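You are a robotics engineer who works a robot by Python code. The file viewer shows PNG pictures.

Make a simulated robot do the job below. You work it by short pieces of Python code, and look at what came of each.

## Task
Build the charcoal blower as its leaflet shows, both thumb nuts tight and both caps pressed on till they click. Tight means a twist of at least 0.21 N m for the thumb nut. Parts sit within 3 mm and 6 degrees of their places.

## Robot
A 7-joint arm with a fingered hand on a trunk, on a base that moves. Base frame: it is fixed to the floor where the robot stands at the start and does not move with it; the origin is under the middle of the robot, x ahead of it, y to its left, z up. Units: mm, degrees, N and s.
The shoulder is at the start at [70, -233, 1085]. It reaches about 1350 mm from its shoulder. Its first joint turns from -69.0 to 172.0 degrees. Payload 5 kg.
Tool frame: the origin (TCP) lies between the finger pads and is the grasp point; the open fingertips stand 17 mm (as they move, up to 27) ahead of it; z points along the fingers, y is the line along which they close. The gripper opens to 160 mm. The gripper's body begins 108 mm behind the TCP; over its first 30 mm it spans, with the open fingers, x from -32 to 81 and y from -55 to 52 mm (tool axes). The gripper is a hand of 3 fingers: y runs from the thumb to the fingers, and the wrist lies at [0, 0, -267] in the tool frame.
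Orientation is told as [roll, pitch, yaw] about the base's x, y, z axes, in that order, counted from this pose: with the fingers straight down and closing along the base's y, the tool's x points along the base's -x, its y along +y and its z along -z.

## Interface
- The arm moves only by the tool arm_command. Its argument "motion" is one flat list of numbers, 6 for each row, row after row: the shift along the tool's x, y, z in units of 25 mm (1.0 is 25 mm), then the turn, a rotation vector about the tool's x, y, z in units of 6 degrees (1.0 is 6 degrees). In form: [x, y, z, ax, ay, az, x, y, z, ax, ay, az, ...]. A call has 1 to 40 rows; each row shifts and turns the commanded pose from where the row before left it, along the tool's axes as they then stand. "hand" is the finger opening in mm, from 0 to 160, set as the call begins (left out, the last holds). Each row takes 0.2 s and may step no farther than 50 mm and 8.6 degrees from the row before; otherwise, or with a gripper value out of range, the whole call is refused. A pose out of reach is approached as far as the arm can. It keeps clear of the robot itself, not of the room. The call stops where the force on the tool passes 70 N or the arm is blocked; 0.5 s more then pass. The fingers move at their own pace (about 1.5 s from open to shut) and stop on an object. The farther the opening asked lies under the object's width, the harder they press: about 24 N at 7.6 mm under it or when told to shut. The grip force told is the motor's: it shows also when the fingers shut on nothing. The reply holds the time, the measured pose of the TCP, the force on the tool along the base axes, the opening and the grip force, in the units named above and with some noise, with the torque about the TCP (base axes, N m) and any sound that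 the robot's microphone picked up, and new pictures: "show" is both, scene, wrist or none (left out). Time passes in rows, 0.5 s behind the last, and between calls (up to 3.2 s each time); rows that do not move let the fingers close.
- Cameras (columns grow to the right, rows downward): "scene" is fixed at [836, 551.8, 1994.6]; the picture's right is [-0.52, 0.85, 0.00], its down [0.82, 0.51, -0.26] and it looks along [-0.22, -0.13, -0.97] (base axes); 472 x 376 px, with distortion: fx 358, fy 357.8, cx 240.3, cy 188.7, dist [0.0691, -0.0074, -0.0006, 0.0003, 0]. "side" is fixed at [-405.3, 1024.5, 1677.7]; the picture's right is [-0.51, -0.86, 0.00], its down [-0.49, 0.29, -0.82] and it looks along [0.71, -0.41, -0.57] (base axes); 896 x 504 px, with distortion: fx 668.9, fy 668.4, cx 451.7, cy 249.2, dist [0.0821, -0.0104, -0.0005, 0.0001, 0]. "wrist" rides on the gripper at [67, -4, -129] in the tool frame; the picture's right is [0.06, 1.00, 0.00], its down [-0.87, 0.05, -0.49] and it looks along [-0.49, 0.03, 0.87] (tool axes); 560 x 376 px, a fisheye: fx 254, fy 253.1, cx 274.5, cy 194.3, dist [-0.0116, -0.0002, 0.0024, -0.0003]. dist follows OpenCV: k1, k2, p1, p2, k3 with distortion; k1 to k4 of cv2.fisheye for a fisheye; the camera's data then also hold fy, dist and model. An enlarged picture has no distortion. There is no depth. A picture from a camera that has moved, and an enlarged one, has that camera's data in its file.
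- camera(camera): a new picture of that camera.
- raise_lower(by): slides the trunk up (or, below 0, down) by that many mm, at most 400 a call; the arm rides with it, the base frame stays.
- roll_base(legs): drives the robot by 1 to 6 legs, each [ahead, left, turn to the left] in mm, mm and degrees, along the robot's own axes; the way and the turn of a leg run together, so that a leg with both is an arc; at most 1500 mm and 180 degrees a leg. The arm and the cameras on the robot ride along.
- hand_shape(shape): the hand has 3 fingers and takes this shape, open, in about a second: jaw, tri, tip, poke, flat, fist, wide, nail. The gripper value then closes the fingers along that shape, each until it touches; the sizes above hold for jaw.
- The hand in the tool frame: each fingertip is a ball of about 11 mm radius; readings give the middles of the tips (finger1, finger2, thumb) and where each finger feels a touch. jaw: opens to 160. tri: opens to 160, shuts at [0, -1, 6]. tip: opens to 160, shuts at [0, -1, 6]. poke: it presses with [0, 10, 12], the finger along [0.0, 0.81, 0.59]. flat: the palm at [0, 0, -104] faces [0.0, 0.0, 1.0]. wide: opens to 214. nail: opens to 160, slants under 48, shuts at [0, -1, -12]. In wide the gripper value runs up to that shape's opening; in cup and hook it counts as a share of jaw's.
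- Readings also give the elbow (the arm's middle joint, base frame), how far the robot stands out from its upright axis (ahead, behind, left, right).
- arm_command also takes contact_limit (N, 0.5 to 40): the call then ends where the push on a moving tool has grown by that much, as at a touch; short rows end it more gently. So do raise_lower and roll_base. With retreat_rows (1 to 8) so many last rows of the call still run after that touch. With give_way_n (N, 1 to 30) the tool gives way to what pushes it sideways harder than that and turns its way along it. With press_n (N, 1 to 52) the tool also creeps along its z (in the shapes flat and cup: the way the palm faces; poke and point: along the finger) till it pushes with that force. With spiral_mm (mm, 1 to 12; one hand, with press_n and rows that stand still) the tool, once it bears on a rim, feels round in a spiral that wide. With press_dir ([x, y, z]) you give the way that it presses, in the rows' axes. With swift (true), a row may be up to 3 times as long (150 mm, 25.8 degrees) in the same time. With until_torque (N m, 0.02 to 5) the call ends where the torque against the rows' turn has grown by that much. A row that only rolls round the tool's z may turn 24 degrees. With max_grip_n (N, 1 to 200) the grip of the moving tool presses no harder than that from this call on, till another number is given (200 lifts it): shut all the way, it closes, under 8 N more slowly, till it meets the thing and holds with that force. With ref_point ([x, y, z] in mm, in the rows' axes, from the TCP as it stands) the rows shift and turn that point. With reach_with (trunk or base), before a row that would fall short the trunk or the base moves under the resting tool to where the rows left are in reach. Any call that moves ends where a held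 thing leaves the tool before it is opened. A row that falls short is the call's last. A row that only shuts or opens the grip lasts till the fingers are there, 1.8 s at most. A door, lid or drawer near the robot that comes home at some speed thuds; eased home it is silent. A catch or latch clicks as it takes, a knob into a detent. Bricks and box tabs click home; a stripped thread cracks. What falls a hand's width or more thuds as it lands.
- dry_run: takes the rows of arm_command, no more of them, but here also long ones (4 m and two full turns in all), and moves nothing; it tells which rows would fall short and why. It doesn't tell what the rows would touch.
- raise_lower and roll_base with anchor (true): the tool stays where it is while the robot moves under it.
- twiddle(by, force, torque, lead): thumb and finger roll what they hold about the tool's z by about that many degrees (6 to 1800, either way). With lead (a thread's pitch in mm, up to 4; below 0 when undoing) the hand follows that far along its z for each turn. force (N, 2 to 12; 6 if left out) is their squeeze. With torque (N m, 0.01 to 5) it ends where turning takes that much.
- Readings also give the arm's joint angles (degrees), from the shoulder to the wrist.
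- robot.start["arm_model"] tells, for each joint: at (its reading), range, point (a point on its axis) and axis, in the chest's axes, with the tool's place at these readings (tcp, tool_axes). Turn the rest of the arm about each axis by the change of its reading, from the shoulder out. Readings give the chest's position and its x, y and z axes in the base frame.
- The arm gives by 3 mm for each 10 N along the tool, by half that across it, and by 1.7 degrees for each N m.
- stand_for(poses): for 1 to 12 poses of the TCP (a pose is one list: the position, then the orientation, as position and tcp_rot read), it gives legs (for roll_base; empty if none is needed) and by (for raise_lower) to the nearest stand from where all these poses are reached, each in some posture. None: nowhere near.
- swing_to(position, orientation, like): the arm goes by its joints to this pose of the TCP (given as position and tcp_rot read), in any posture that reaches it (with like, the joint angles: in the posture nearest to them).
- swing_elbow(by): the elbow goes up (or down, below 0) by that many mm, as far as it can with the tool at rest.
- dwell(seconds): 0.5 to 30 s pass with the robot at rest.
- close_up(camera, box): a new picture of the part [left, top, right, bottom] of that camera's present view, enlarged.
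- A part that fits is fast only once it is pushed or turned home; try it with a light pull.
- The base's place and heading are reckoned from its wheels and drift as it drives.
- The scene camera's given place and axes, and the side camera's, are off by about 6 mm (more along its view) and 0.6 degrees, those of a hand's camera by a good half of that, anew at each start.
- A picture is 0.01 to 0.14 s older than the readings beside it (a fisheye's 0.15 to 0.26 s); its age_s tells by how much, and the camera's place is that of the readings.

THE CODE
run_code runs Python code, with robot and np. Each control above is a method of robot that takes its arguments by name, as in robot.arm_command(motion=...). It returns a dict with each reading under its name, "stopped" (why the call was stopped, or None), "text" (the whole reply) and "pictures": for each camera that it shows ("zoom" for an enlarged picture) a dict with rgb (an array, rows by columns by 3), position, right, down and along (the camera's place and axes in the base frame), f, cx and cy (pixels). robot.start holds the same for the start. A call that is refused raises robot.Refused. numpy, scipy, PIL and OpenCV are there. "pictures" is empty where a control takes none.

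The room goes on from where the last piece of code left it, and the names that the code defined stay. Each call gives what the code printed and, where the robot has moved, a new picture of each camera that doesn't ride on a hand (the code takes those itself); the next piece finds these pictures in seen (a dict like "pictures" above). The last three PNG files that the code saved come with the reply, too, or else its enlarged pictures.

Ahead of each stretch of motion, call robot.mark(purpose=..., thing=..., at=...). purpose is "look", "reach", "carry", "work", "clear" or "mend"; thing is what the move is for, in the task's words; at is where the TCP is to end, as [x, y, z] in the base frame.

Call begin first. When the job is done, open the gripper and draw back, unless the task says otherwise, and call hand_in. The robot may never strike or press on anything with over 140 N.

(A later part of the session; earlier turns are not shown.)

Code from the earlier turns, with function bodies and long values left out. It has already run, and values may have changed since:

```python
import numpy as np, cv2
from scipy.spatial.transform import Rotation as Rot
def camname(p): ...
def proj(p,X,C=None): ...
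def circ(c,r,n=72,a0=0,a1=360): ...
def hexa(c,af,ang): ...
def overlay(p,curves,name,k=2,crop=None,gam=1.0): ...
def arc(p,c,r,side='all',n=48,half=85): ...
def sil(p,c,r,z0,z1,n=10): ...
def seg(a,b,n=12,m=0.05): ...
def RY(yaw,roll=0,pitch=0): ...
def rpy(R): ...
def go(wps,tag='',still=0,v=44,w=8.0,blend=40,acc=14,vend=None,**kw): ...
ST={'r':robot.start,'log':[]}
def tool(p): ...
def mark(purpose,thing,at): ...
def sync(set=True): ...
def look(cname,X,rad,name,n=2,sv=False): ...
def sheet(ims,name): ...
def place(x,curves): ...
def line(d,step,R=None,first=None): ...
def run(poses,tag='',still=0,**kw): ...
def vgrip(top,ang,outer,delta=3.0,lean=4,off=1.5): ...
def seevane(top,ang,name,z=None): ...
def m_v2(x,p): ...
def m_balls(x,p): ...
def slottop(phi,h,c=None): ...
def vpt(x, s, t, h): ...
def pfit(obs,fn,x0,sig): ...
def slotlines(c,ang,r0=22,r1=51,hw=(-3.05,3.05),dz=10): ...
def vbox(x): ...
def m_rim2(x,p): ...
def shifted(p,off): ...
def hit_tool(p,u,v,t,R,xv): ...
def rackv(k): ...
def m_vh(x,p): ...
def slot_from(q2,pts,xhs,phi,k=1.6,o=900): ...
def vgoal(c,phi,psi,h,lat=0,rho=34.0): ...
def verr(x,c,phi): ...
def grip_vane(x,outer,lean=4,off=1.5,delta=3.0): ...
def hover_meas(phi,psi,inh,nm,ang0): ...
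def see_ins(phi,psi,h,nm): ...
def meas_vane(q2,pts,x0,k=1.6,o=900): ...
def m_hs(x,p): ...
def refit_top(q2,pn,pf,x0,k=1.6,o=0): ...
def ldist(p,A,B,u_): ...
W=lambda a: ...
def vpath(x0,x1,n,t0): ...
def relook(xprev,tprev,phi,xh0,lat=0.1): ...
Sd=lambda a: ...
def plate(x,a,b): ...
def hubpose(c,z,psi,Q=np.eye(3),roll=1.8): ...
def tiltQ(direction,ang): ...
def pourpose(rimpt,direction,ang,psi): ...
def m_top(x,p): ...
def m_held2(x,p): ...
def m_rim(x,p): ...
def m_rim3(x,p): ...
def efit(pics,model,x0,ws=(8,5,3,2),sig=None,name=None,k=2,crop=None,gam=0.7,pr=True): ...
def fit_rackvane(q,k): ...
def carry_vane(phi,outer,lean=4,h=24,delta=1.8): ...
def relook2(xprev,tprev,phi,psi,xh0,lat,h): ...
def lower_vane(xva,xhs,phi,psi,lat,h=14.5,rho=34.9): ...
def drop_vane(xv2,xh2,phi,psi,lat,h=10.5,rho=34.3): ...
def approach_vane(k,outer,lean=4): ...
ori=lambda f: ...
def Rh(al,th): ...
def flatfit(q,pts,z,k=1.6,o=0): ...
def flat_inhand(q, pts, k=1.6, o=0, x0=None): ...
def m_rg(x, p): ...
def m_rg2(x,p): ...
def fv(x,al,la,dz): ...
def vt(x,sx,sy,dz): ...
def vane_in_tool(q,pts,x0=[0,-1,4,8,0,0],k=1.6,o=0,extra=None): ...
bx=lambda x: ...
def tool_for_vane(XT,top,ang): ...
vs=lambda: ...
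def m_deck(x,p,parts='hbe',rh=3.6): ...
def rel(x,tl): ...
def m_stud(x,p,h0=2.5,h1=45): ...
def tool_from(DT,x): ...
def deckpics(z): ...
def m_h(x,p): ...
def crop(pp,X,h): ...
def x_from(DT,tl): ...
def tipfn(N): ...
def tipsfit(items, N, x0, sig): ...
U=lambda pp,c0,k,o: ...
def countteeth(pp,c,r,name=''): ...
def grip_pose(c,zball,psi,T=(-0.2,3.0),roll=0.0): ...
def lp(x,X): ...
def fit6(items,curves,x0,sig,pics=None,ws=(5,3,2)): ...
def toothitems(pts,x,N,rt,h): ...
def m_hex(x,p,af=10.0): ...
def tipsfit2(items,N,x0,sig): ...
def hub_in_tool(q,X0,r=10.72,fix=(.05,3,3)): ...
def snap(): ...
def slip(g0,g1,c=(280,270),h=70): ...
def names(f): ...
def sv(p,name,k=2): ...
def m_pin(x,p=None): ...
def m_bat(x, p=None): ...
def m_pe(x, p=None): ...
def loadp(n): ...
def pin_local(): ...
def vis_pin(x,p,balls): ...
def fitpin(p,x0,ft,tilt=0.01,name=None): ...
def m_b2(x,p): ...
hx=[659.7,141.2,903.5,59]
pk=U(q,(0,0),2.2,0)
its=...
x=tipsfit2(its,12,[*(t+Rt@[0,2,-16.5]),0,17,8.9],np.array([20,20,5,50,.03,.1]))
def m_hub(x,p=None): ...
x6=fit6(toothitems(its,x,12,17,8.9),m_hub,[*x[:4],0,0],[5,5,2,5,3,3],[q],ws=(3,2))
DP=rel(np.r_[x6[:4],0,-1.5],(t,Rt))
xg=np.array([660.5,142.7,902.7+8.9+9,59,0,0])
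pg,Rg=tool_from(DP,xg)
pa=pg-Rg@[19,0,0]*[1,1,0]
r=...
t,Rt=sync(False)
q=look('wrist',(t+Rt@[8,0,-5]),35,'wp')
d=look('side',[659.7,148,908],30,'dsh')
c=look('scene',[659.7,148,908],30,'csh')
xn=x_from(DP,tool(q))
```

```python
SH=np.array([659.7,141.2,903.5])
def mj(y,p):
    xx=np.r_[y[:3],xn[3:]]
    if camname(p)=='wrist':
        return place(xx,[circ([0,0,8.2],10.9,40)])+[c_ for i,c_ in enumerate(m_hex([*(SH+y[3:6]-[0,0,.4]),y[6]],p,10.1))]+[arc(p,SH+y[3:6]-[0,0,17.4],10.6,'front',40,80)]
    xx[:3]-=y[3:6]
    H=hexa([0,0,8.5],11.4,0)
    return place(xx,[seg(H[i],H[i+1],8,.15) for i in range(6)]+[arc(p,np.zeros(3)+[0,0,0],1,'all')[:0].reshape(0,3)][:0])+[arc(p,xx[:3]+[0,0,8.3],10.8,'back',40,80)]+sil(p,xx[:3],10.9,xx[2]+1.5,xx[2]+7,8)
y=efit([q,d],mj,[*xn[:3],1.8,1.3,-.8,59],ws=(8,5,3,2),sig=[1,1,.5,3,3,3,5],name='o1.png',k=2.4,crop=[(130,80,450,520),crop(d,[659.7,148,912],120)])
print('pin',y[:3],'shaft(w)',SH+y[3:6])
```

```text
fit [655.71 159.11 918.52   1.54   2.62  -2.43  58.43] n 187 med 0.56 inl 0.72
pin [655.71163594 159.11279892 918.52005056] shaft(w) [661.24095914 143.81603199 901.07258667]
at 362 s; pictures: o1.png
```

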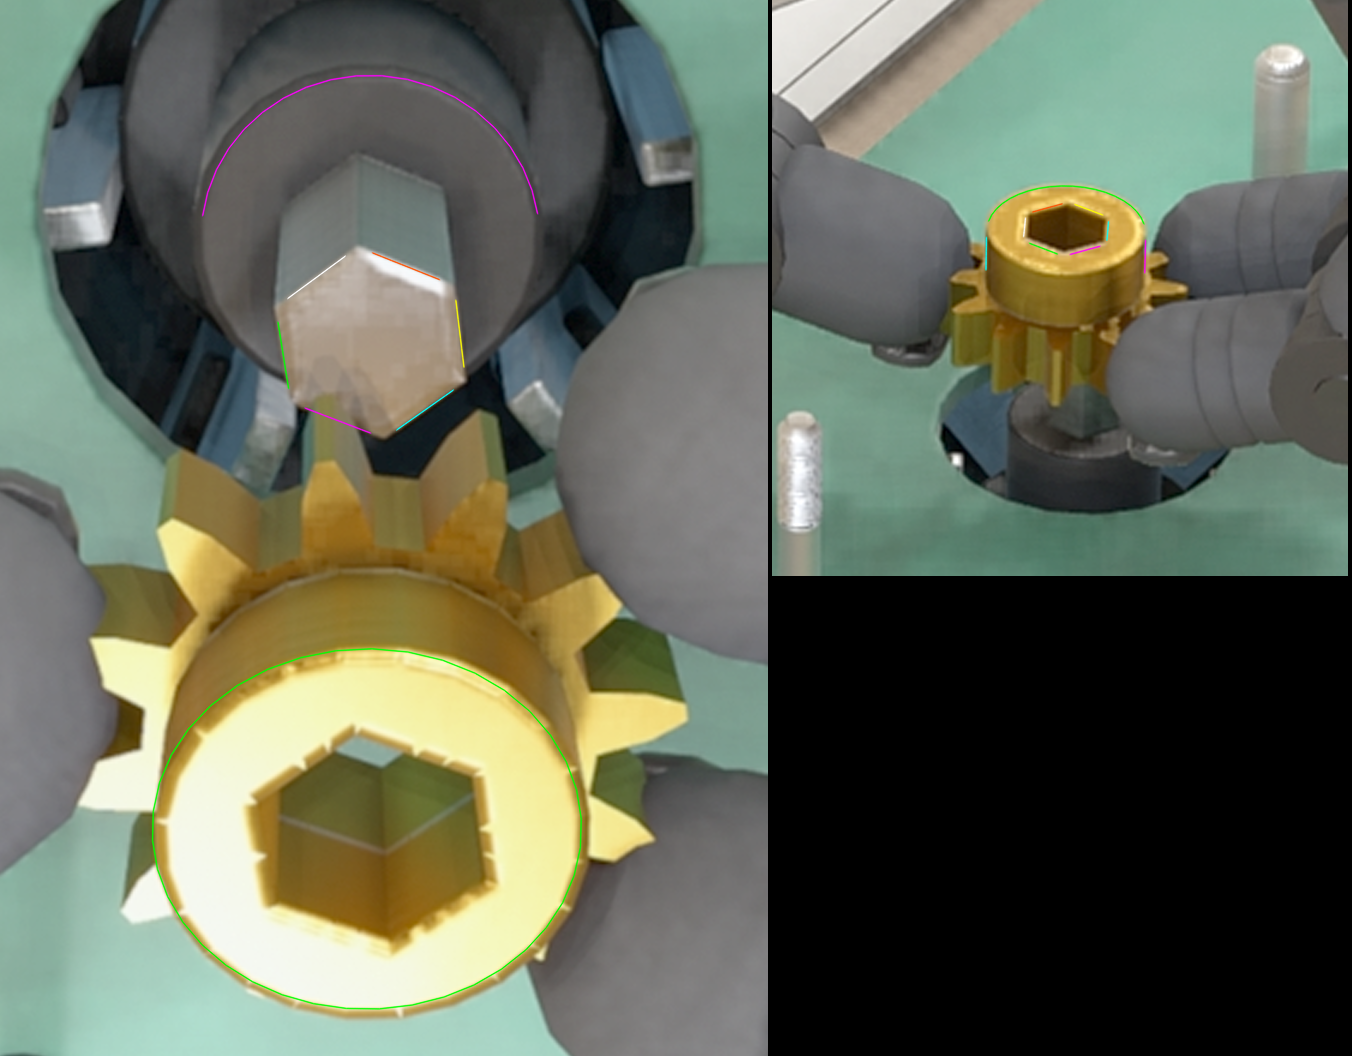

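```python
t,Rt=tool(q); ST['cmd']=(t,ST['cmd'][1]); Rg=RY(rpy(ST['cmd'][1])[2]-.4,1.29,-.16)
D=np.r_[(SH+y[3:6]-y[:3])[:2],0]+[0,-.1,0]
r=go([(t+D*[.9,.9,0]+[0,0,-2],Rg),(t+D+[0,0,-5.5],Rg)],'over',v=9,acc=4,blend=3,still=1)
t2,Rt2=sync(False)
q=look('wrist',(t2+Rt2@[8,0,-5]),35,'wp'); d=look('side',[659.7,141,908],30,'dsh')
xn=x_from(DP,tool(q))
def mj2(y,p):
    xx=np.r_[y[:3],xn[3:]]
    if camname(p)=='wrist':
        return [arc(p,SH+y[3:6]-[0,0,17.4],10.6,'front',40,60)]+place(xx,[circ([0,0,8.2],10.9,40)])
    return mj(y,p)
y2=efit([q,d],mj2,[*xn[:3],*(y[3:6]+t2-ST['cmd'][0]),59],ws=(6,3,2),sig=[1,1,.5,2,2,1,5],name='o1.png',k=2.6,crop=[(130,80,450,480),crop(d,[659.7,141,908],150)])
print('rel',y2[:3]-SH-y2[3:6])
```

```text
over t 363.1 p [662.  145.1 898.3] rpy [  1.4  -0.4 107.4] F [-0.1  0.9 -0.1] T [ 0.    0.01 -0.01] w 22.8 g 9.3  ['touch: [[10.5, 13.7, -11.8], [-10.8, 14.7, -13.6], [-0.8, -15.0, -13.5]]']
true [661.3 143.2 898.3] [  1.38  -0.33 107.37] -cmd [-0.9  1.1  0.9] -read [-0.7 -1.9  0. ]
fit [660.36 144.56 914.23   0.09   2.95  -0.94  59.  ] n 143 med 0.84 inl 0.57
rel [ 0.56196551  0.40598898 11.67283464]
at 363 s; pictures: scene, side, o1.png
```

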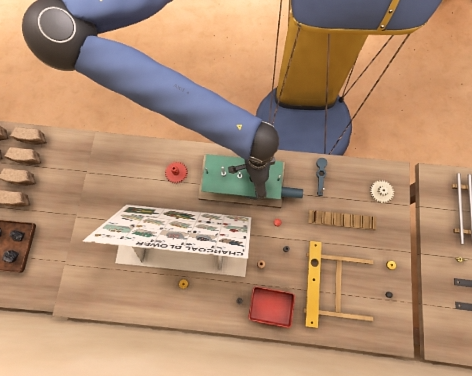

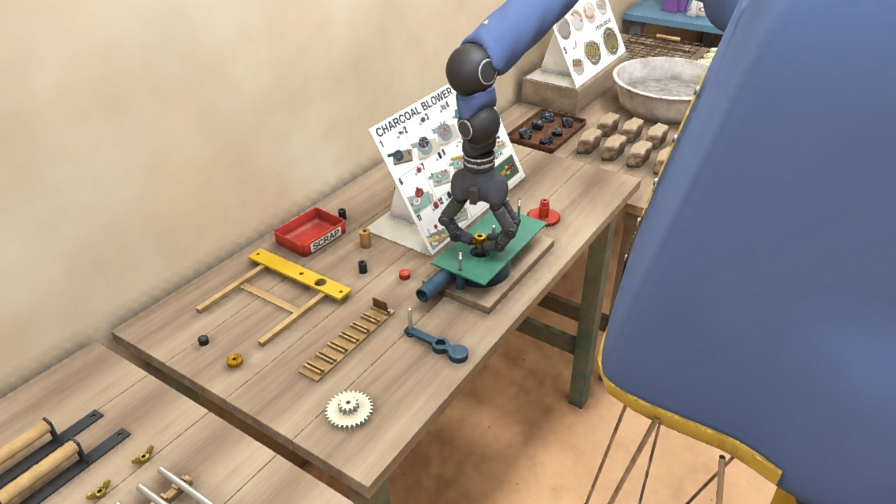

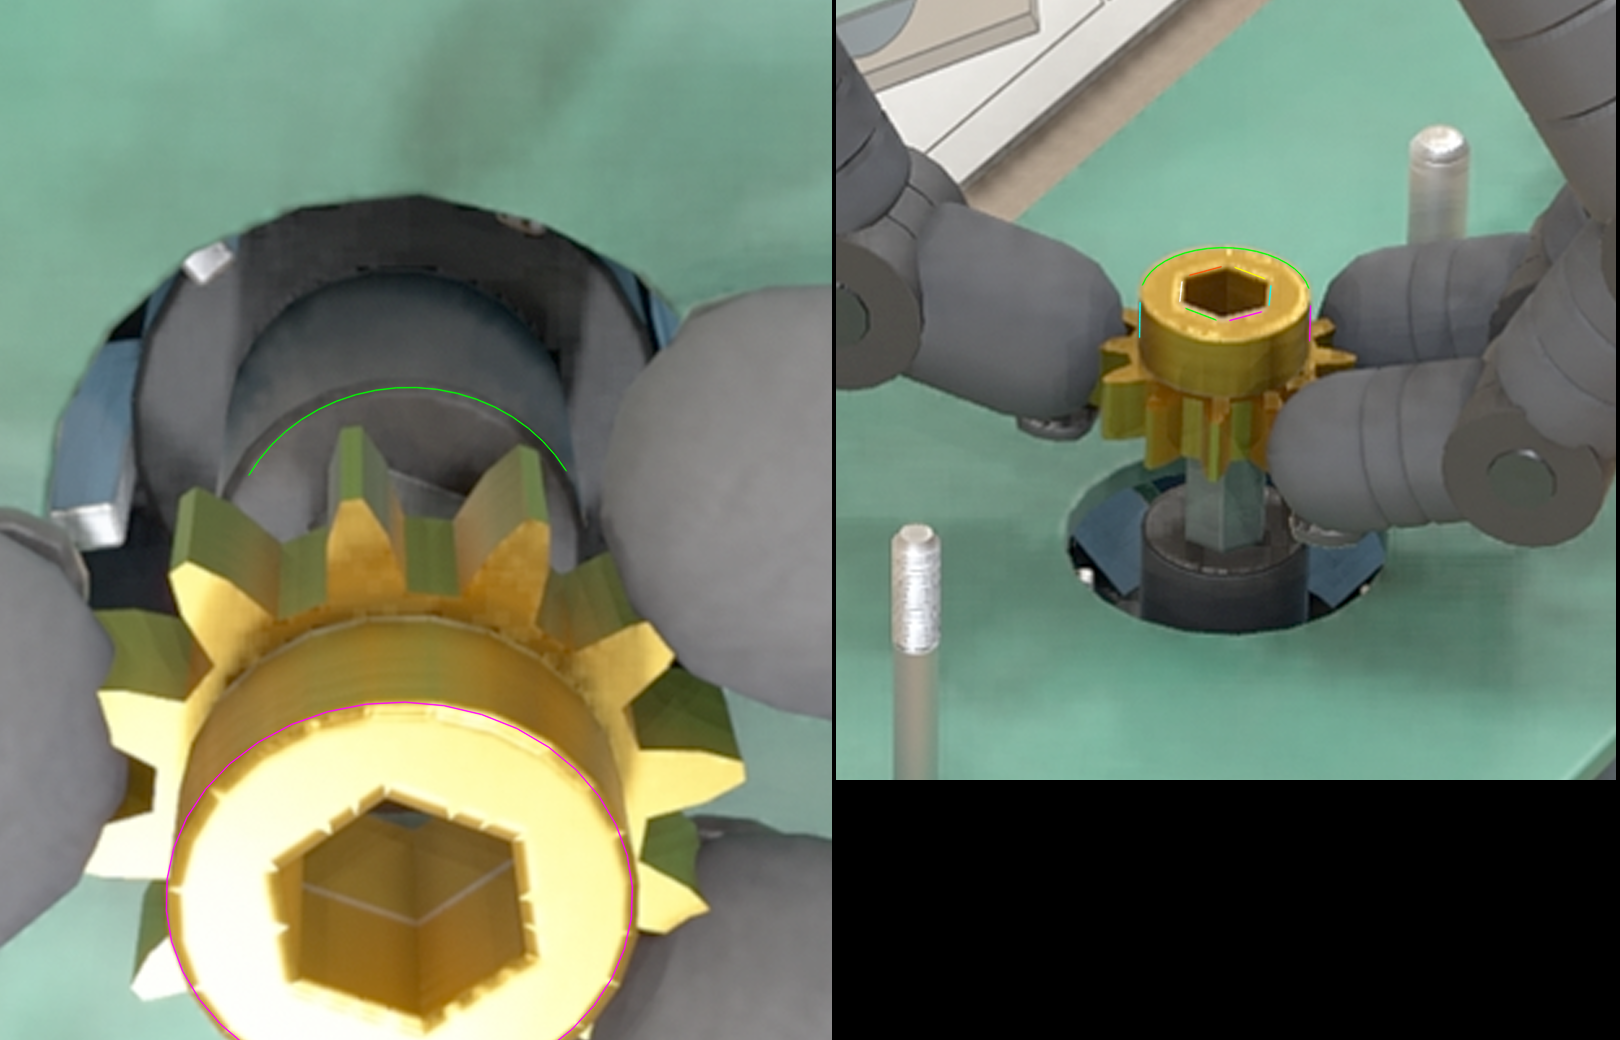

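```python
mark('work','brass pinion',ST['cmd'][0]-[0,0,15])
r=run(line([0,0,-15],2.2,first=[-.35,-.3,0]),'insert',contact_limit=3)
t2,Rt2=sync(False)
q=look('wrist',(t2+Rt2@[0,0,-15]),35,'wp'); d=look('side',[659.7,141,900],30,'dsh')
sheet([overlay(q,[],None,1.5,gam=.7),overlay(d,[],None,2.8,crop(d,[659.7,141,900],150),gam=.7)],'o1.png')
```

```text
insert t 364.8 p [660.6 143.  883.4] rpy [  1.4  -0.4 107.4] F [-0.6 -0.1 -1.3] T [ 0.   -0.01 -0.03] w 22.2 g 10.7  ['touch: [[10.2, 12.3, -11.7], [-9.9, 14.8, -11.7], [0.0, -15.3, -12.7]]']
true [661.  142.8 884. ] [  1.29  -0.27 107.22] -cmd [-0.9  1.   1.6] -read [ 0.4 -0.2  0.6]
at 365 s; pictures: scene, side, o1.png
```

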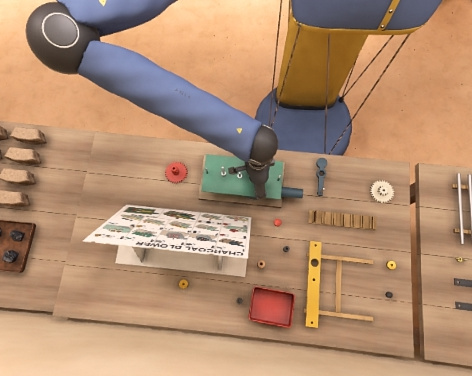

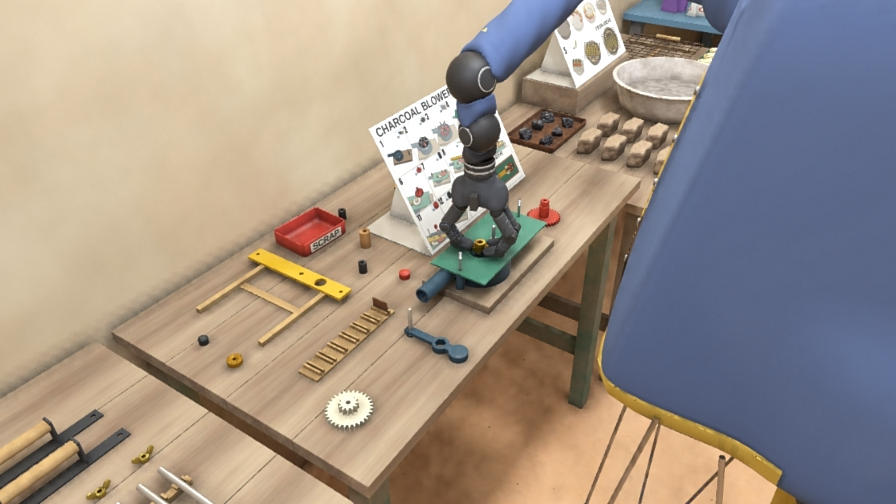

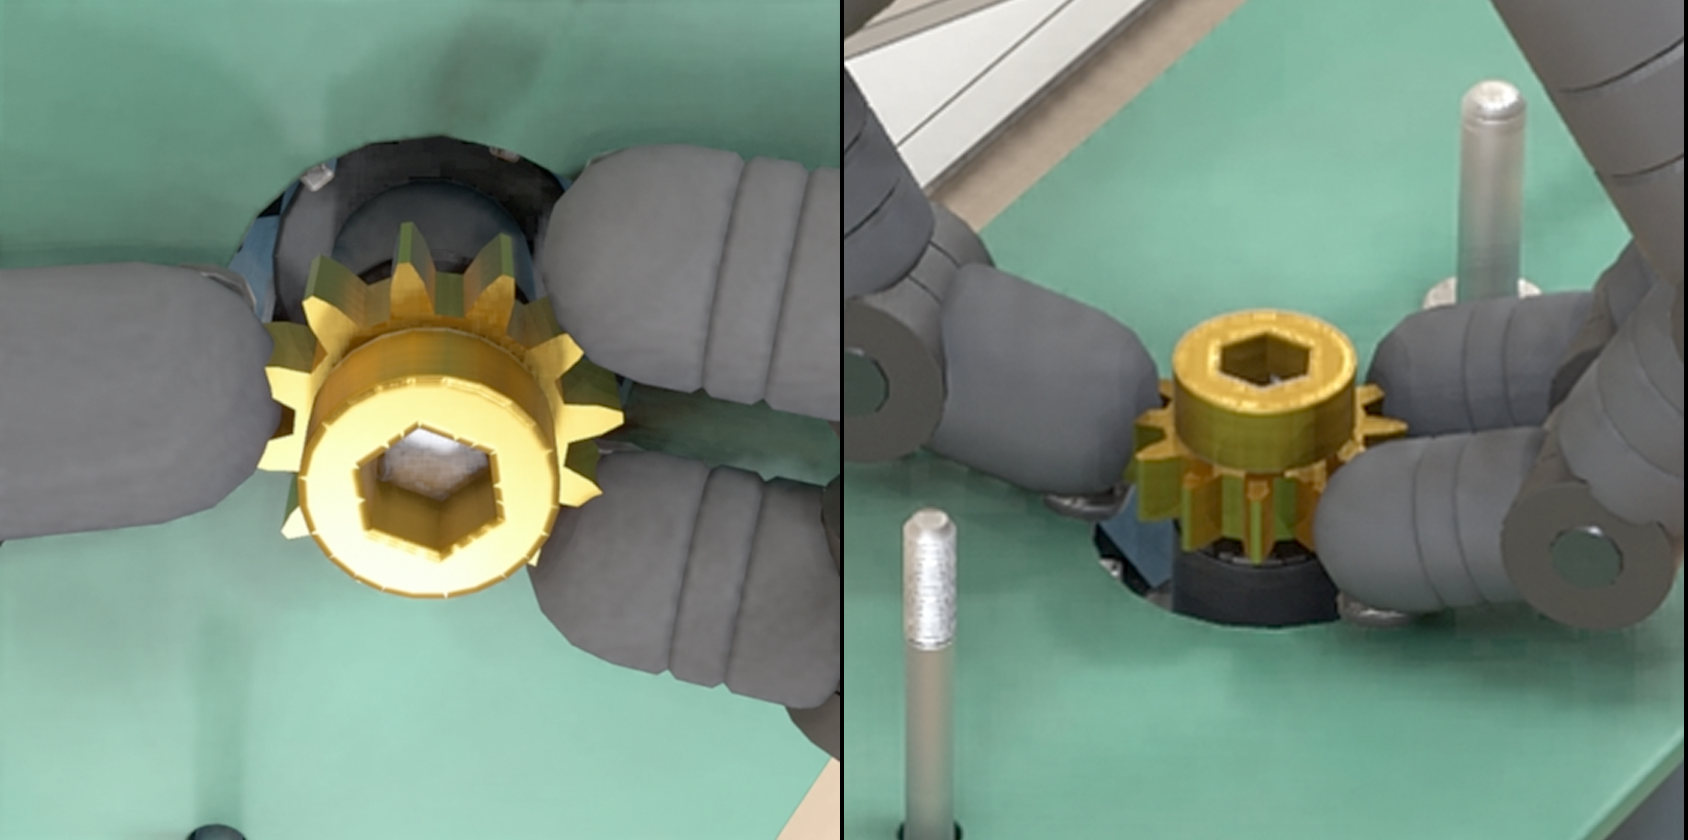

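```python
p0,R0_=ST['cmd']
mark('clear','brass pinion',p0+[0,0,55])
r=run([],'release',still=2,hand=36)
d=look('side',[659.7,141,895],30,'dsh')
Rw=RY(81.2); pw=np.array([647.8,569.3,842.6])-Rw@[0,2.2,-15]
mark('reach','white gear',pw)
r=go([(p0+[0,0,58],R0_),([655,260,940],RY(100)),(pw+[0,-25,62],Rw),(pw+[0,0,28],Rw)],'towhite',v=44,blend=[18,60,30],still=1)
t,Rt=sync(False)
q=look('wrist',[647.8,569.3,840],48,'wp'); d2=look('side',[659.7,141,895],30,'dsh'); c=look('scene',[659.7,141,895],30,'csh')
overlay(q,[],'o1.png',2.4,gam=1)
xs=[659.7,141.2,895.1,59]
sheet([overlay(d2,m_pin(xs),None,3,crop(d2,xs[:3],130),gam=.7),overlay(c,m_pin(xs),None,3,crop(c,xs[:3],130),gam=.7)],'o2.png')
```

```text
release t 366.2 p [660.7 142.9 883.1] rpy [  1.4  -0.4 107.4] F [-0.3  0.1 -0.4] T [-0.04 -0.03  0.  ] w 36.1 g 0.1  ['mean force: [-0.06, -0.09, 0.15]']
towhite t 369.8 p [649.8 570.  856.5] rpy [ 0.1 -0.3 81.5] F [-0.2  0.8 -0.2] T [0.   0.   0.02] w 36.4 g 0.0  []
true [649.4 570.1 858.1] [-0.03 -0.33 81.52] -cmd [-0.6  1.1  2.5] -read [-0.4  0.1  1.6]
at 370 s; pictures: scene, side, o1.png, o2.png
```

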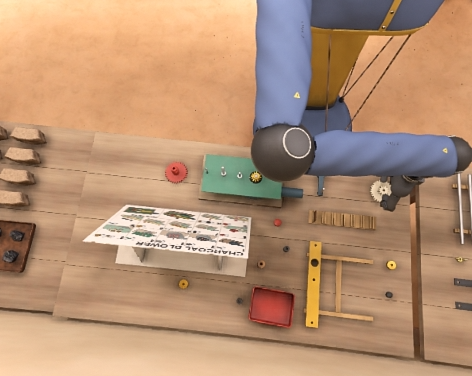

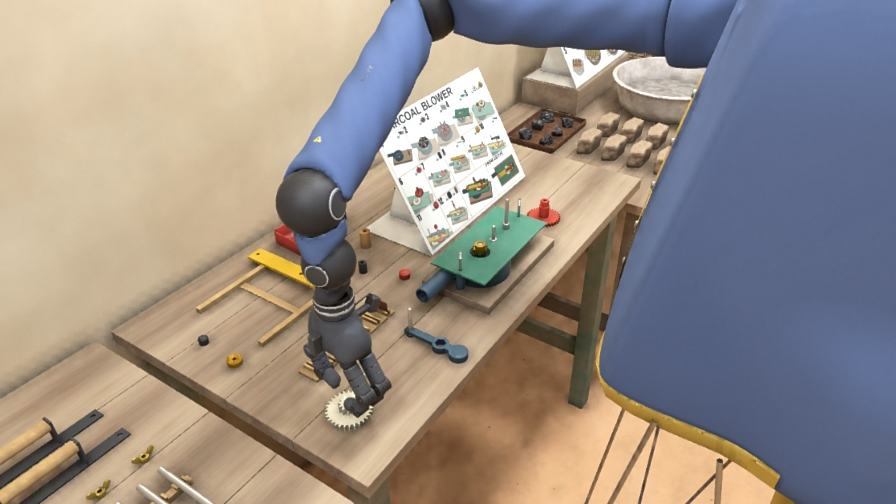

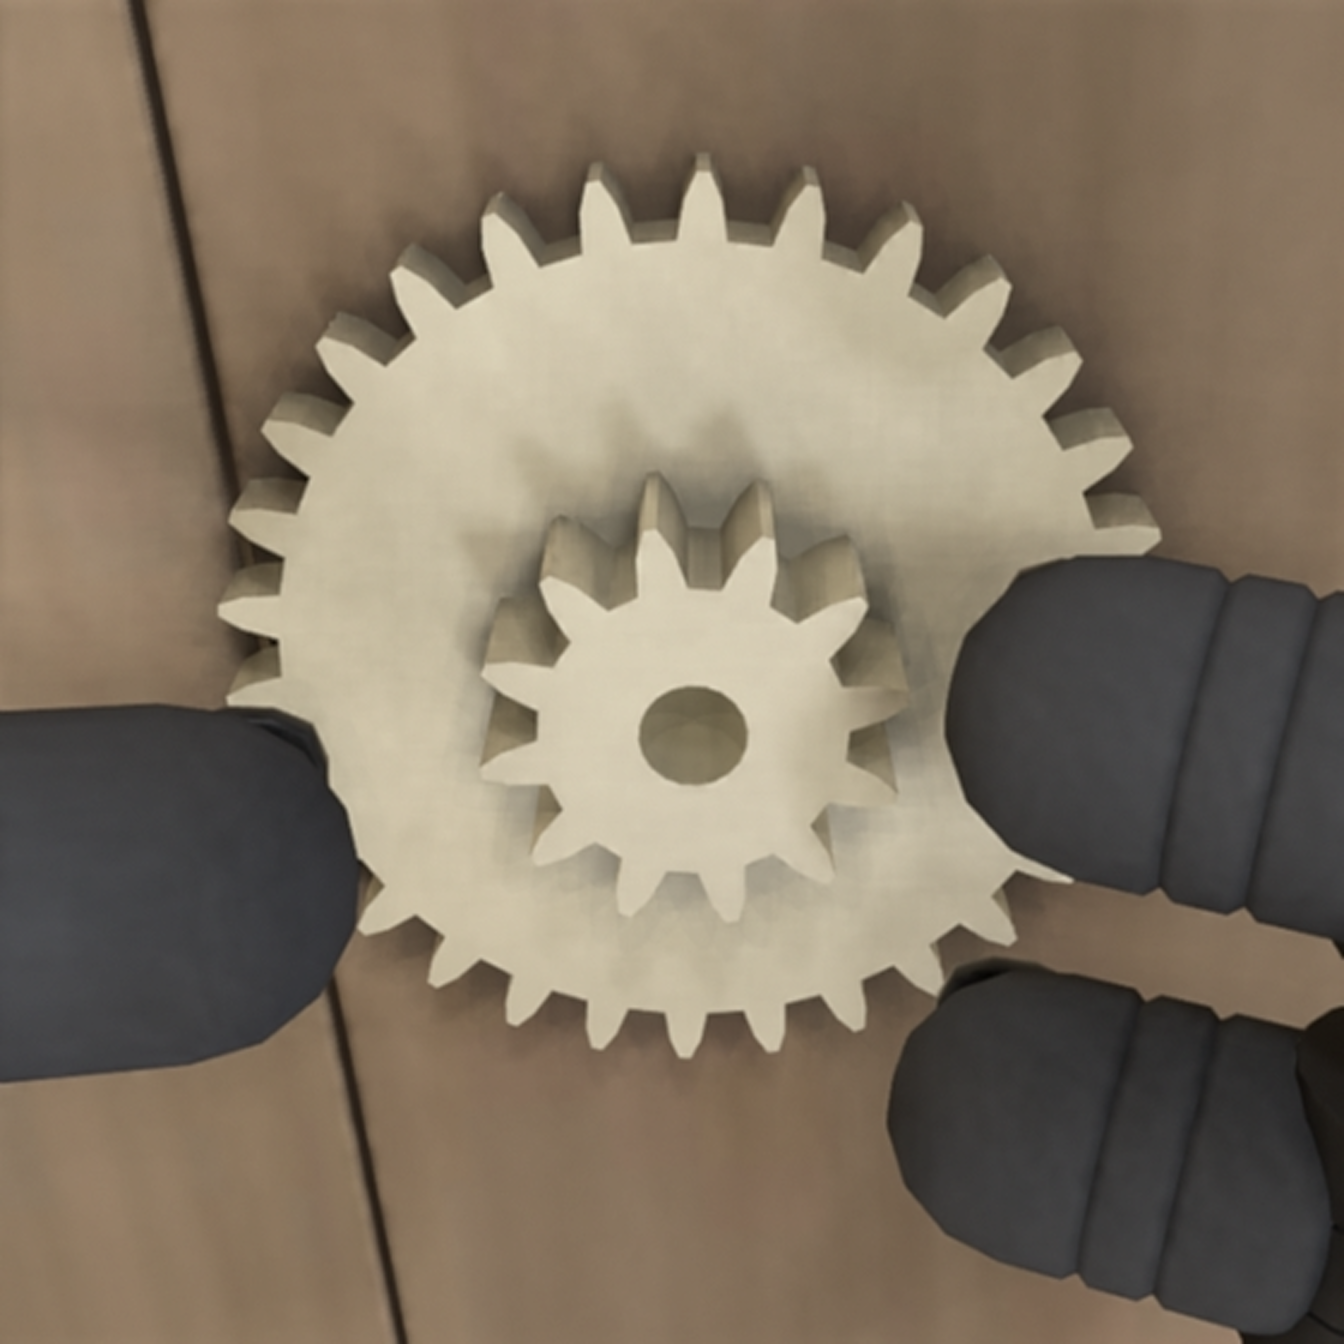

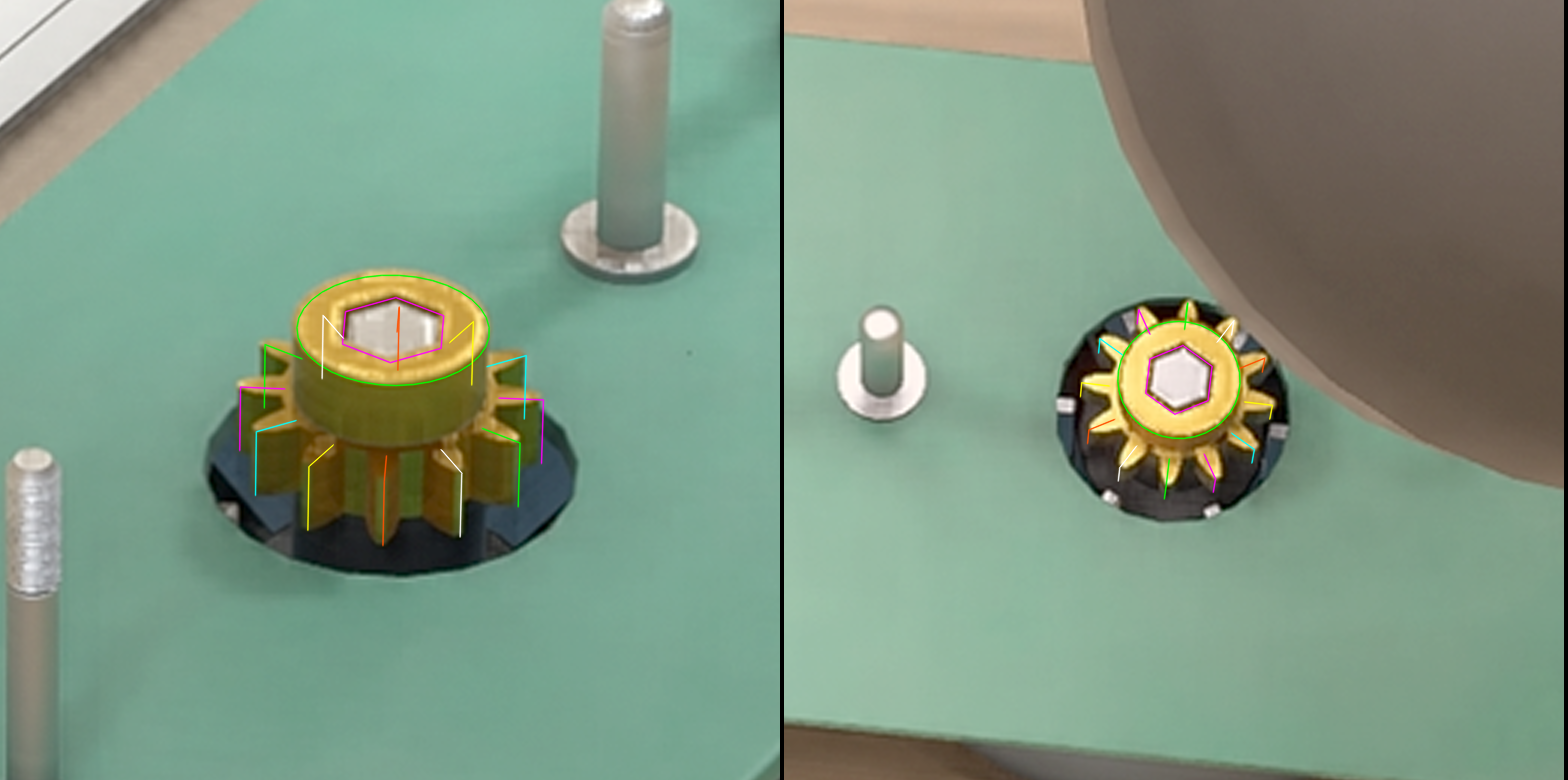

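```python
pk=U(q,(0,0),2.4,0)
big=[pk(*a_) for a_ in [(703,170),(596,178),(812,183),(489,209),(919,222),(394,270),(1009,282),(318,346),(1080,355),(263,428),(1132,440),(230,517),(1160,534),(218,608),(361,931),(434,984),(513,1023),(598,1048),(685,1057),(774,1051),(860,1028),(1014,941)]]+[pk(*a_,1) for a_ in [(703,153),(598,164),(809,167),(497,193),(908,203)]]
sm=[pk(*a_) for a_ in [(648,530),(769,538),(543,582),(866,602),(483,672),(482,773),(535,861),(626,915),(733,921),(830,880),(896,798)]]+[pk(*a_,1) for a_ in [(655,473),(764,480)]]
xw1=tipsfit2(big,30,[648,569,829.5,0,39.5,8.3],np.array([20,20,5,50,.05,1]))
xw2=tipsfit2(sm,12,[648,569,843,0,17.0,13.5],np.array([20,20,5,50,.05,2]))
t,Rt=tool(q);print(t,(xw1[:3]-t)@Rt,(xw2[:3]-t)@Rt)
```

```text
tips [646.61 571.49 827.81   0.25  39.5    7.51] 2.4
tips [646.56 571.67 841.42   6.37  17.    13.61] 0.8
[649.38950463 570.05032664 858.0881949 ] [-0.83574376  2.97602333 30.27751609] [-1.08555266  3.04241386 16.66843346]
at 370 s; pictures: none, as the robot has not moved
```

```python
ST['cmd']=(t,ST['cmd'][1])
Rw=RY(81.15,0.0,0.3); cw=np.array([646.6,571.55,827.8]); pw=cw-Rw@[0,2.2,-1.7]
print(pw-t)
r=go([(pw+[0,0,16],Rw),(pw,Rw)],'down',v=14,acc=6,blend=5,vend=2.5,still=1)
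assert not r['stopped']
r=run([],'close',still=3,hand=0,max_grip_n=10)
print(r['fingertips'])
g0,z0=snap()
mark('carry','white gear',[660,88,895])
r=run([(ST['cmd'][0]+[0,0,z_],ST['cmd'][1]) for z_ in(3,8)],'test')
g1,z1=snap(); t,Rt=tool(z1)
c0=proj(z1,t+Rt@[0,2,-15])[0].round().astype(int)
print(slip(g0,g1,tuple(c0),60), r['fingertips'])
q=look('wrist',t+Rt@[0,2,-6],44,'wp')
overlay(q,[],'o1.png',2.4);
```

```text
[ -0.61706615   1.15241222 -31.9881716 ]
down t 371.3 p [647.4 572.5 825.7] rpy [-0.1  0.2 81.1] F [-0.4 -0.2  4.7] T [0.04 0.01 0.03] w 36.4 g 0.2  ['touch: [[14.2, 21.4, -1.7], [-18.8, 22.0, -2.7], [0.8, -30.2, -0.5]]']
close t 372.4 p [648.4 572.2 826. ] rpy [-0.1  0.2 81.1] F [ 1.2 -0.3  2.5] T [0.01 0.02 0.01] w 28.3 g 10.1  ['mean force: [0.09, 0.07, 3.69]', 'touch: [[10.1, 19.6, -8.2], [-11.5, 16.4, -5.5], [-0.8, -16.3, -11.9]]']
[[15.1, 25.4, -13.0], [-14.9, 21.1, -13.0], [-0.1, -24.8, -14.6]]
test t 373.2 p [647.9 573.  832.8] rpy [-0.1  0.2 81.1] F [ 0.2  0.6 -1.3] T [-0.   -0.03 -0.03] w 24.5 g 9.9  ['touch: [[9.0, 18.1, -13.5], [-9.0, 14.9, -11.7], [-1.3, -13.6, -14.3]]']
(16.68, -1.72, 0.99) [[14.9, 22.9, -12.5], [-15.3, 21.0, -11.9], [-0.5, -23.3, -13.8]]
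at 373 s; pictures: scene, side, o1.png
```

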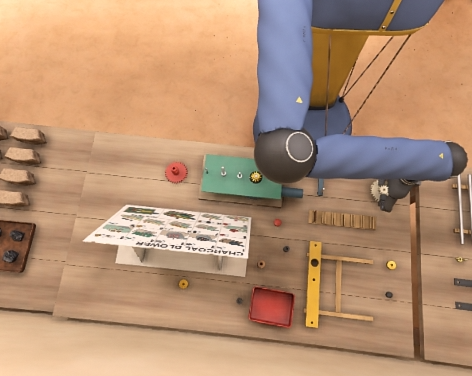

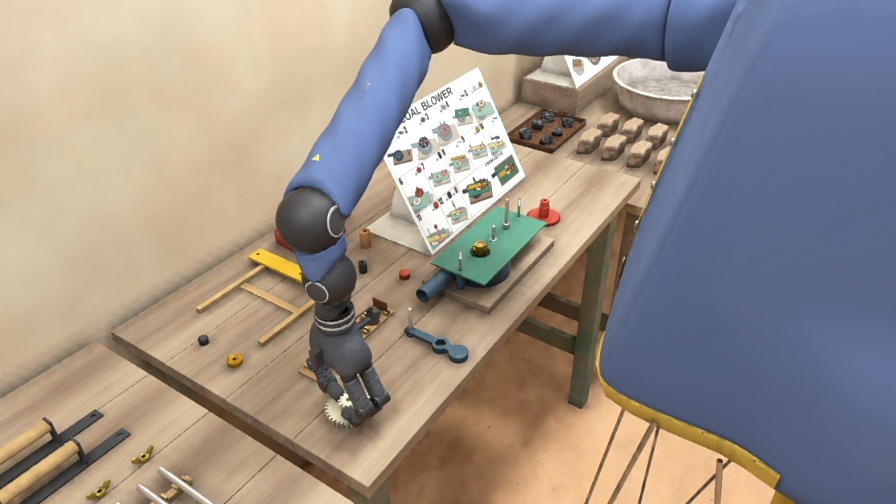

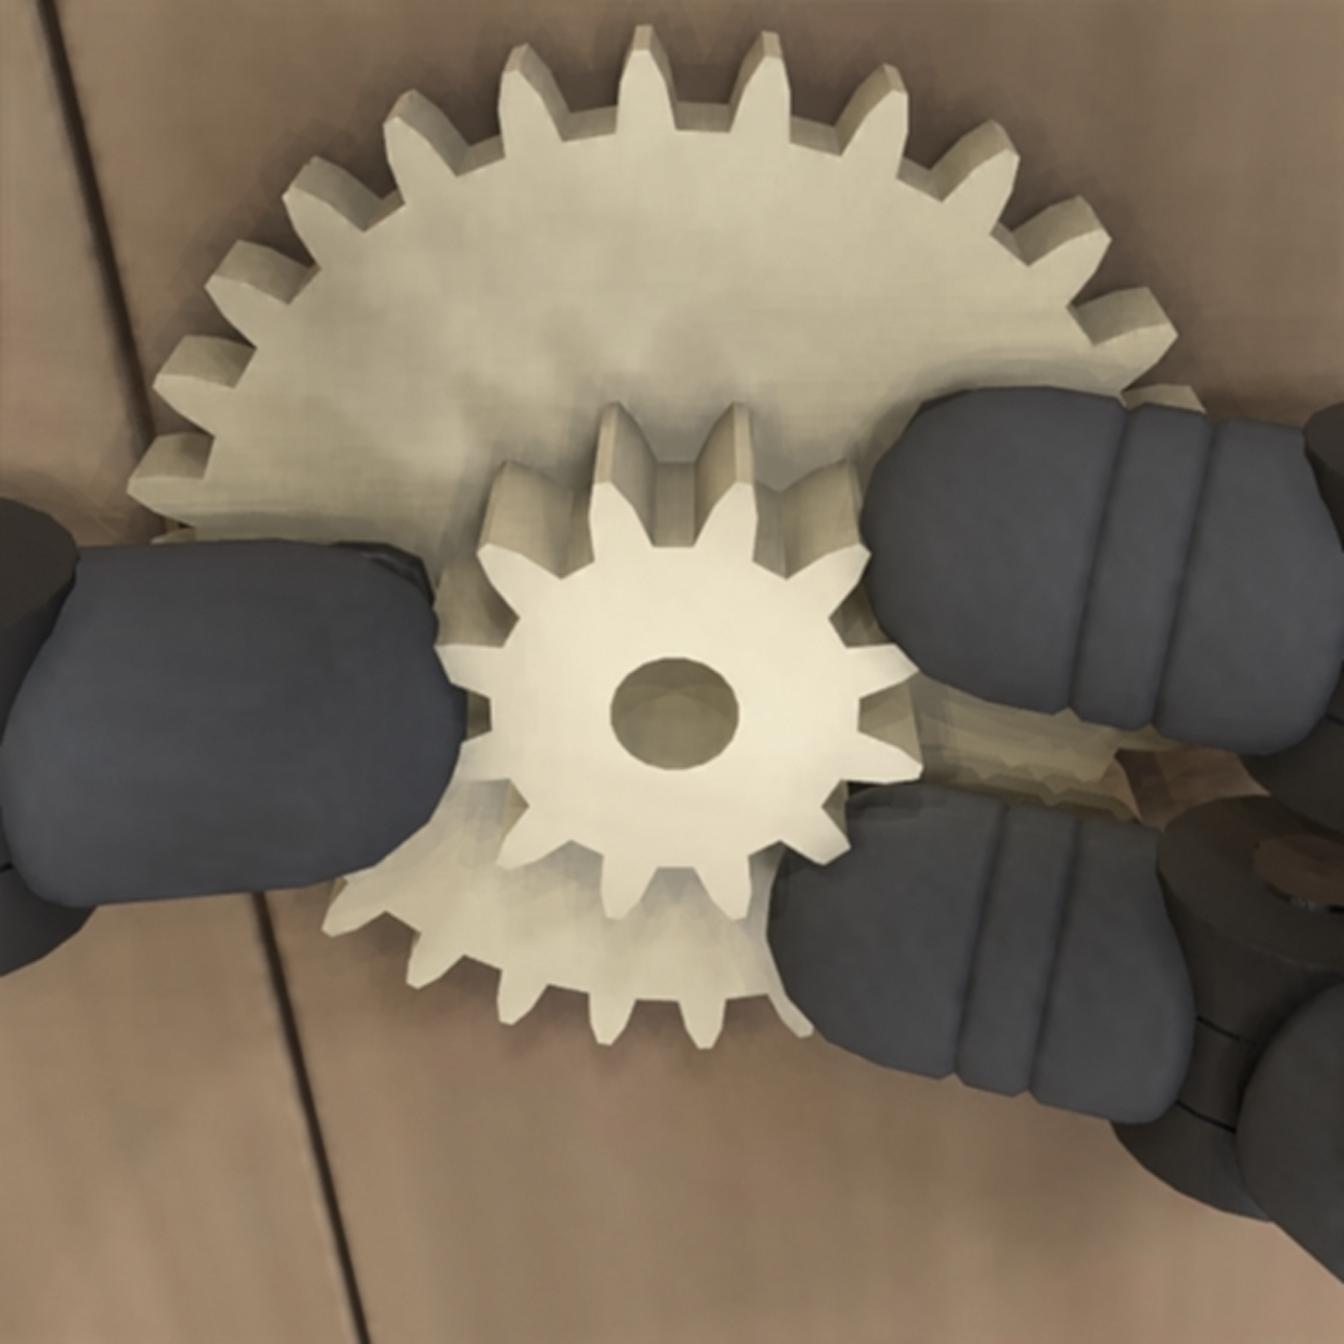

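```python
pk=U(q,(0,0),2.4,0)
big=[pk(*a_) for a_ in [(643,48),(773,53),(514,66),(901,86),(391,118),(1016,152),(285,192),(1108,236),(208,284),(1175,331),(156,385),(129,488),(326,931),(411,985),(506,1021),(605,1044),(706,1047),(806,1033)]]
sm=[pk(*a_) for a_ in [(603,483),(744,484),(483,547),(866,550),(921,771),(843,856),(738,917),(615,918),(502,864)]]
xa=tipsfit2(big,30,[*(t+Rt@[0,3,-2]),0,39.5,7.6],np.array([20,20,5,50,.05,.1]))
# local frame: origin at disc top centre, yaw 0 = a disc tooth; small teeth at +6.1
def witems(big,sm,x):
    it=toothitems(big,x,30,39.5,7.6)
    for pp,uv_,X in toothitems(sm,[x[0],x[1],x[2]+13.6,x[3]+6.1],12,17,13.6):
        it.append((pp,uv_,Rot.from_euler('z',6.1,degrees=True).apply(X)+[0,0,13.6]))
    return it
def m_wg(x,p=None): return place(x,[circ([0,0,13.6],4.2,30)])
xw=fit6(witems(big,sm,xa),m_wg,[*xa[:4],0,0],[5,5,5,5,5,5],[q],ws=(3,2))
DW=rel(xw,(t,Rt)); print(DW[0])
PS=np.array([659.7,88.5,918.3]); PT=np.array([659.7,36.4,956.7])
d=look('side',PS-[0,0,15],35,'dps'); c=look('scene',PS-[0,0,15],35,'cps')
def m_post(x,p): return sil(p,x,4,890,914,12)+[arc(p,[x[0],x[1],886.7],8.3,'front',40,80)]
xps=efit([d,c],m_post,PS[:2],ws=(5,3,2),name='o1.png',k=3,crop=[crop(d,PS-[0,0,15],120),crop(c,PS-[0,0,15],120)])
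```

```text
tips [646.43 568.9  834.44   3.83  39.5    7.6 ] 2.4
edges med 0.26
fit6 [646.44 568.76 834.9    3.79  -0.95   0.17] [-1.1  0.7  0.7  1.8 -2.2  2.5  0.4  3.  -0.8  0.8 -0.4  0.4  0.9 -0.5  0.1 -1.  -0.4 -2.   0.9 -0.5 -1.2 -2.3 -1.2 -0.9  0.2  0.4  0.6 -0.3 -0.   0.2 -0.2
 -0.9 -0.3 -0.2 -0.3  0.8 -0.7 -0.1  0.1 -0.6 -0.4  0.3 -0.4 -1.2 -0.1 -0.3  3.8  4.2  0.7 -0.4 -0.5 -1.   0.  -0. ]
[ 2.85966498  2.02006672 -2.06559268]
fit [659.68  88.72] n 87 med 0.47 inl 0.84
at 373 s; pictures: o1.png
```

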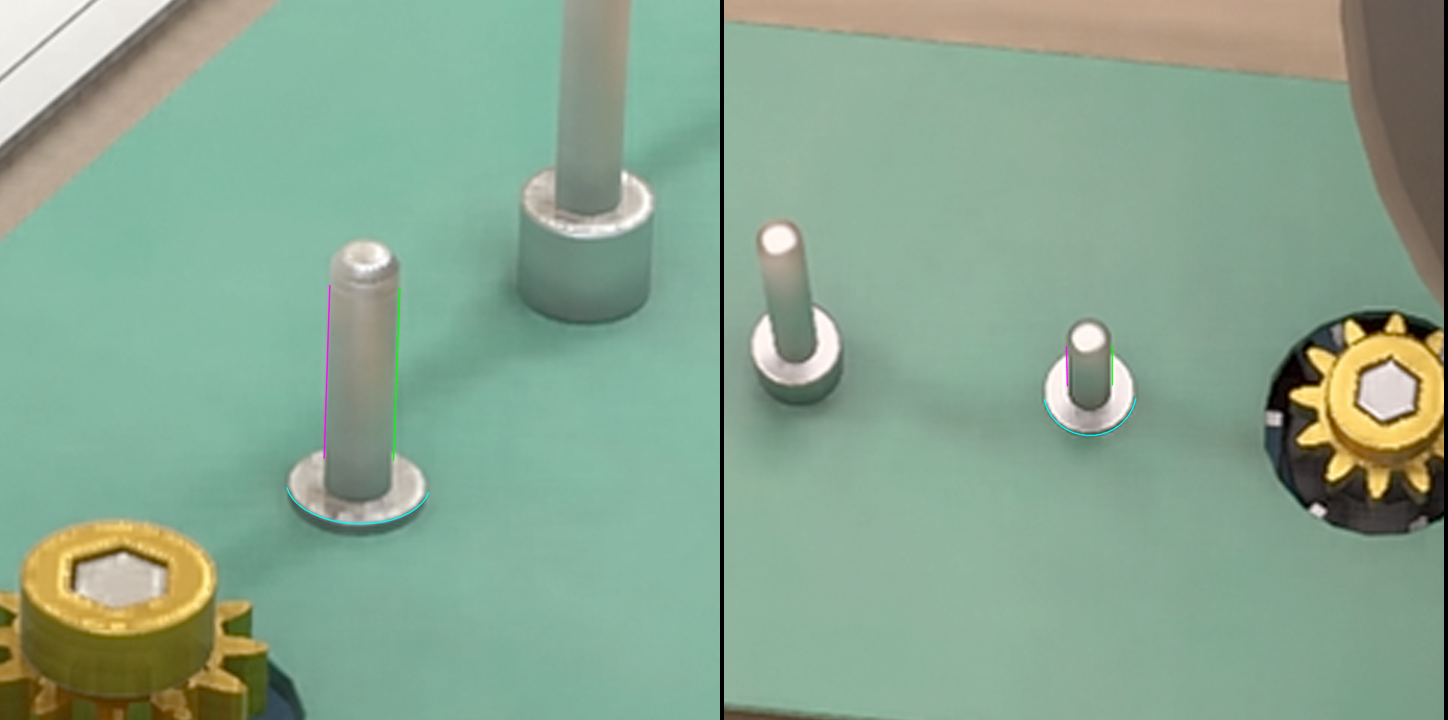

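```python
ST['cmd']=(t,ST['cmd'][1])
DW=rel(np.r_[xw[:4],-.7,.1],(t,Rt))
xg=np.array([659.7+.8,88.7+2.2,918.3-1.2+7.6+5,24.6,0,0])
pg,Rg=tool_from(DW,xg); print(pg,rpy(Rg))
mark('carry','white gear',pg-[0,0,36])
r=go([(t+[0,-15,70],RY(83)),([660,270,952],RY(97)),(pg+[0,22,22],Rg),(pg+[0,0,12],Rg),(pg,Rg)],'carry',v=44,blend=[40,60,12,8],acc=10,vend=4,still=1)
print(r['fingertips'])
t,Rt=sync(False)
q=look('wrist',(t+Rt@[15,0,-5]),62,'wp'); d=look('side',[659.7,95,915],50,'dsh'); c=look('scene',[659.7,85,915],60,'csh')
xn=x_from(DW,tool(q))
def wg_tips(x):
    return place(x,[np.array([[np.cos(a_)*r_,np.sin(a_)*r_,z_] for r_,z_ in((35,0),(39.5,0),(39.5,-7.6))]) for a_ in np.radians(np.arange(30)*12)]+[np.array([[np.cos(a_)*r_,np.sin(a_)*r_,13.6] for r_ in(13,17)]) for a_ in np.radians(np.arange(12)*30+6.1)]+[circ([0,0,13.6],4.2,30)])
dl=np.array([.8,2.2,-1.2])
overlay(q,wg_tips(xn)+sil(q,PT+dl,4,897,953)+[circ([*(PT+dl)[:2],895.5],8,40)],'o1.png',2.2)
xf=np.r_[xn[:3]-dl,xn[3:]]
overlay(d,wg_tips(xf),'o2.png',3,crop(d,[659.7,95,915],240),gam=.8)
overlay(c,wg_tips(xf),'o3.png',3,gam=.8);
```

```text
[661.89593745  94.1313093  927.66652384] [ -0.09934451  -0.57119848 101.7287002 ]
carry t 377.6 p [660.8  94.3 927.8] rpy [ -0.2  -0.3 101.8] F [ 0.4  0.4 -0.3] T [ 0.   -0.02  0.  ] w 23.6 g 10.2  ['touch: [[9.1, 17.7, -12.1], [-9.1, 15.3, -11.9], [-1.1, -13.6, -13.4]]']
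[[14.7, 24.1, -11.6], [-15.3, 21.0, -11.9], [-0.5, -23.3, -13.8]]
true [661.4  93.8 927.7] [ -0.01  -0.34 101.83] -cmd [-0.5 -0.3  0. ] -read [ 0.6 -0.5 -0.1]
at 378 s; pictures: scene, side, o1.png, o2.png, o3.png
```

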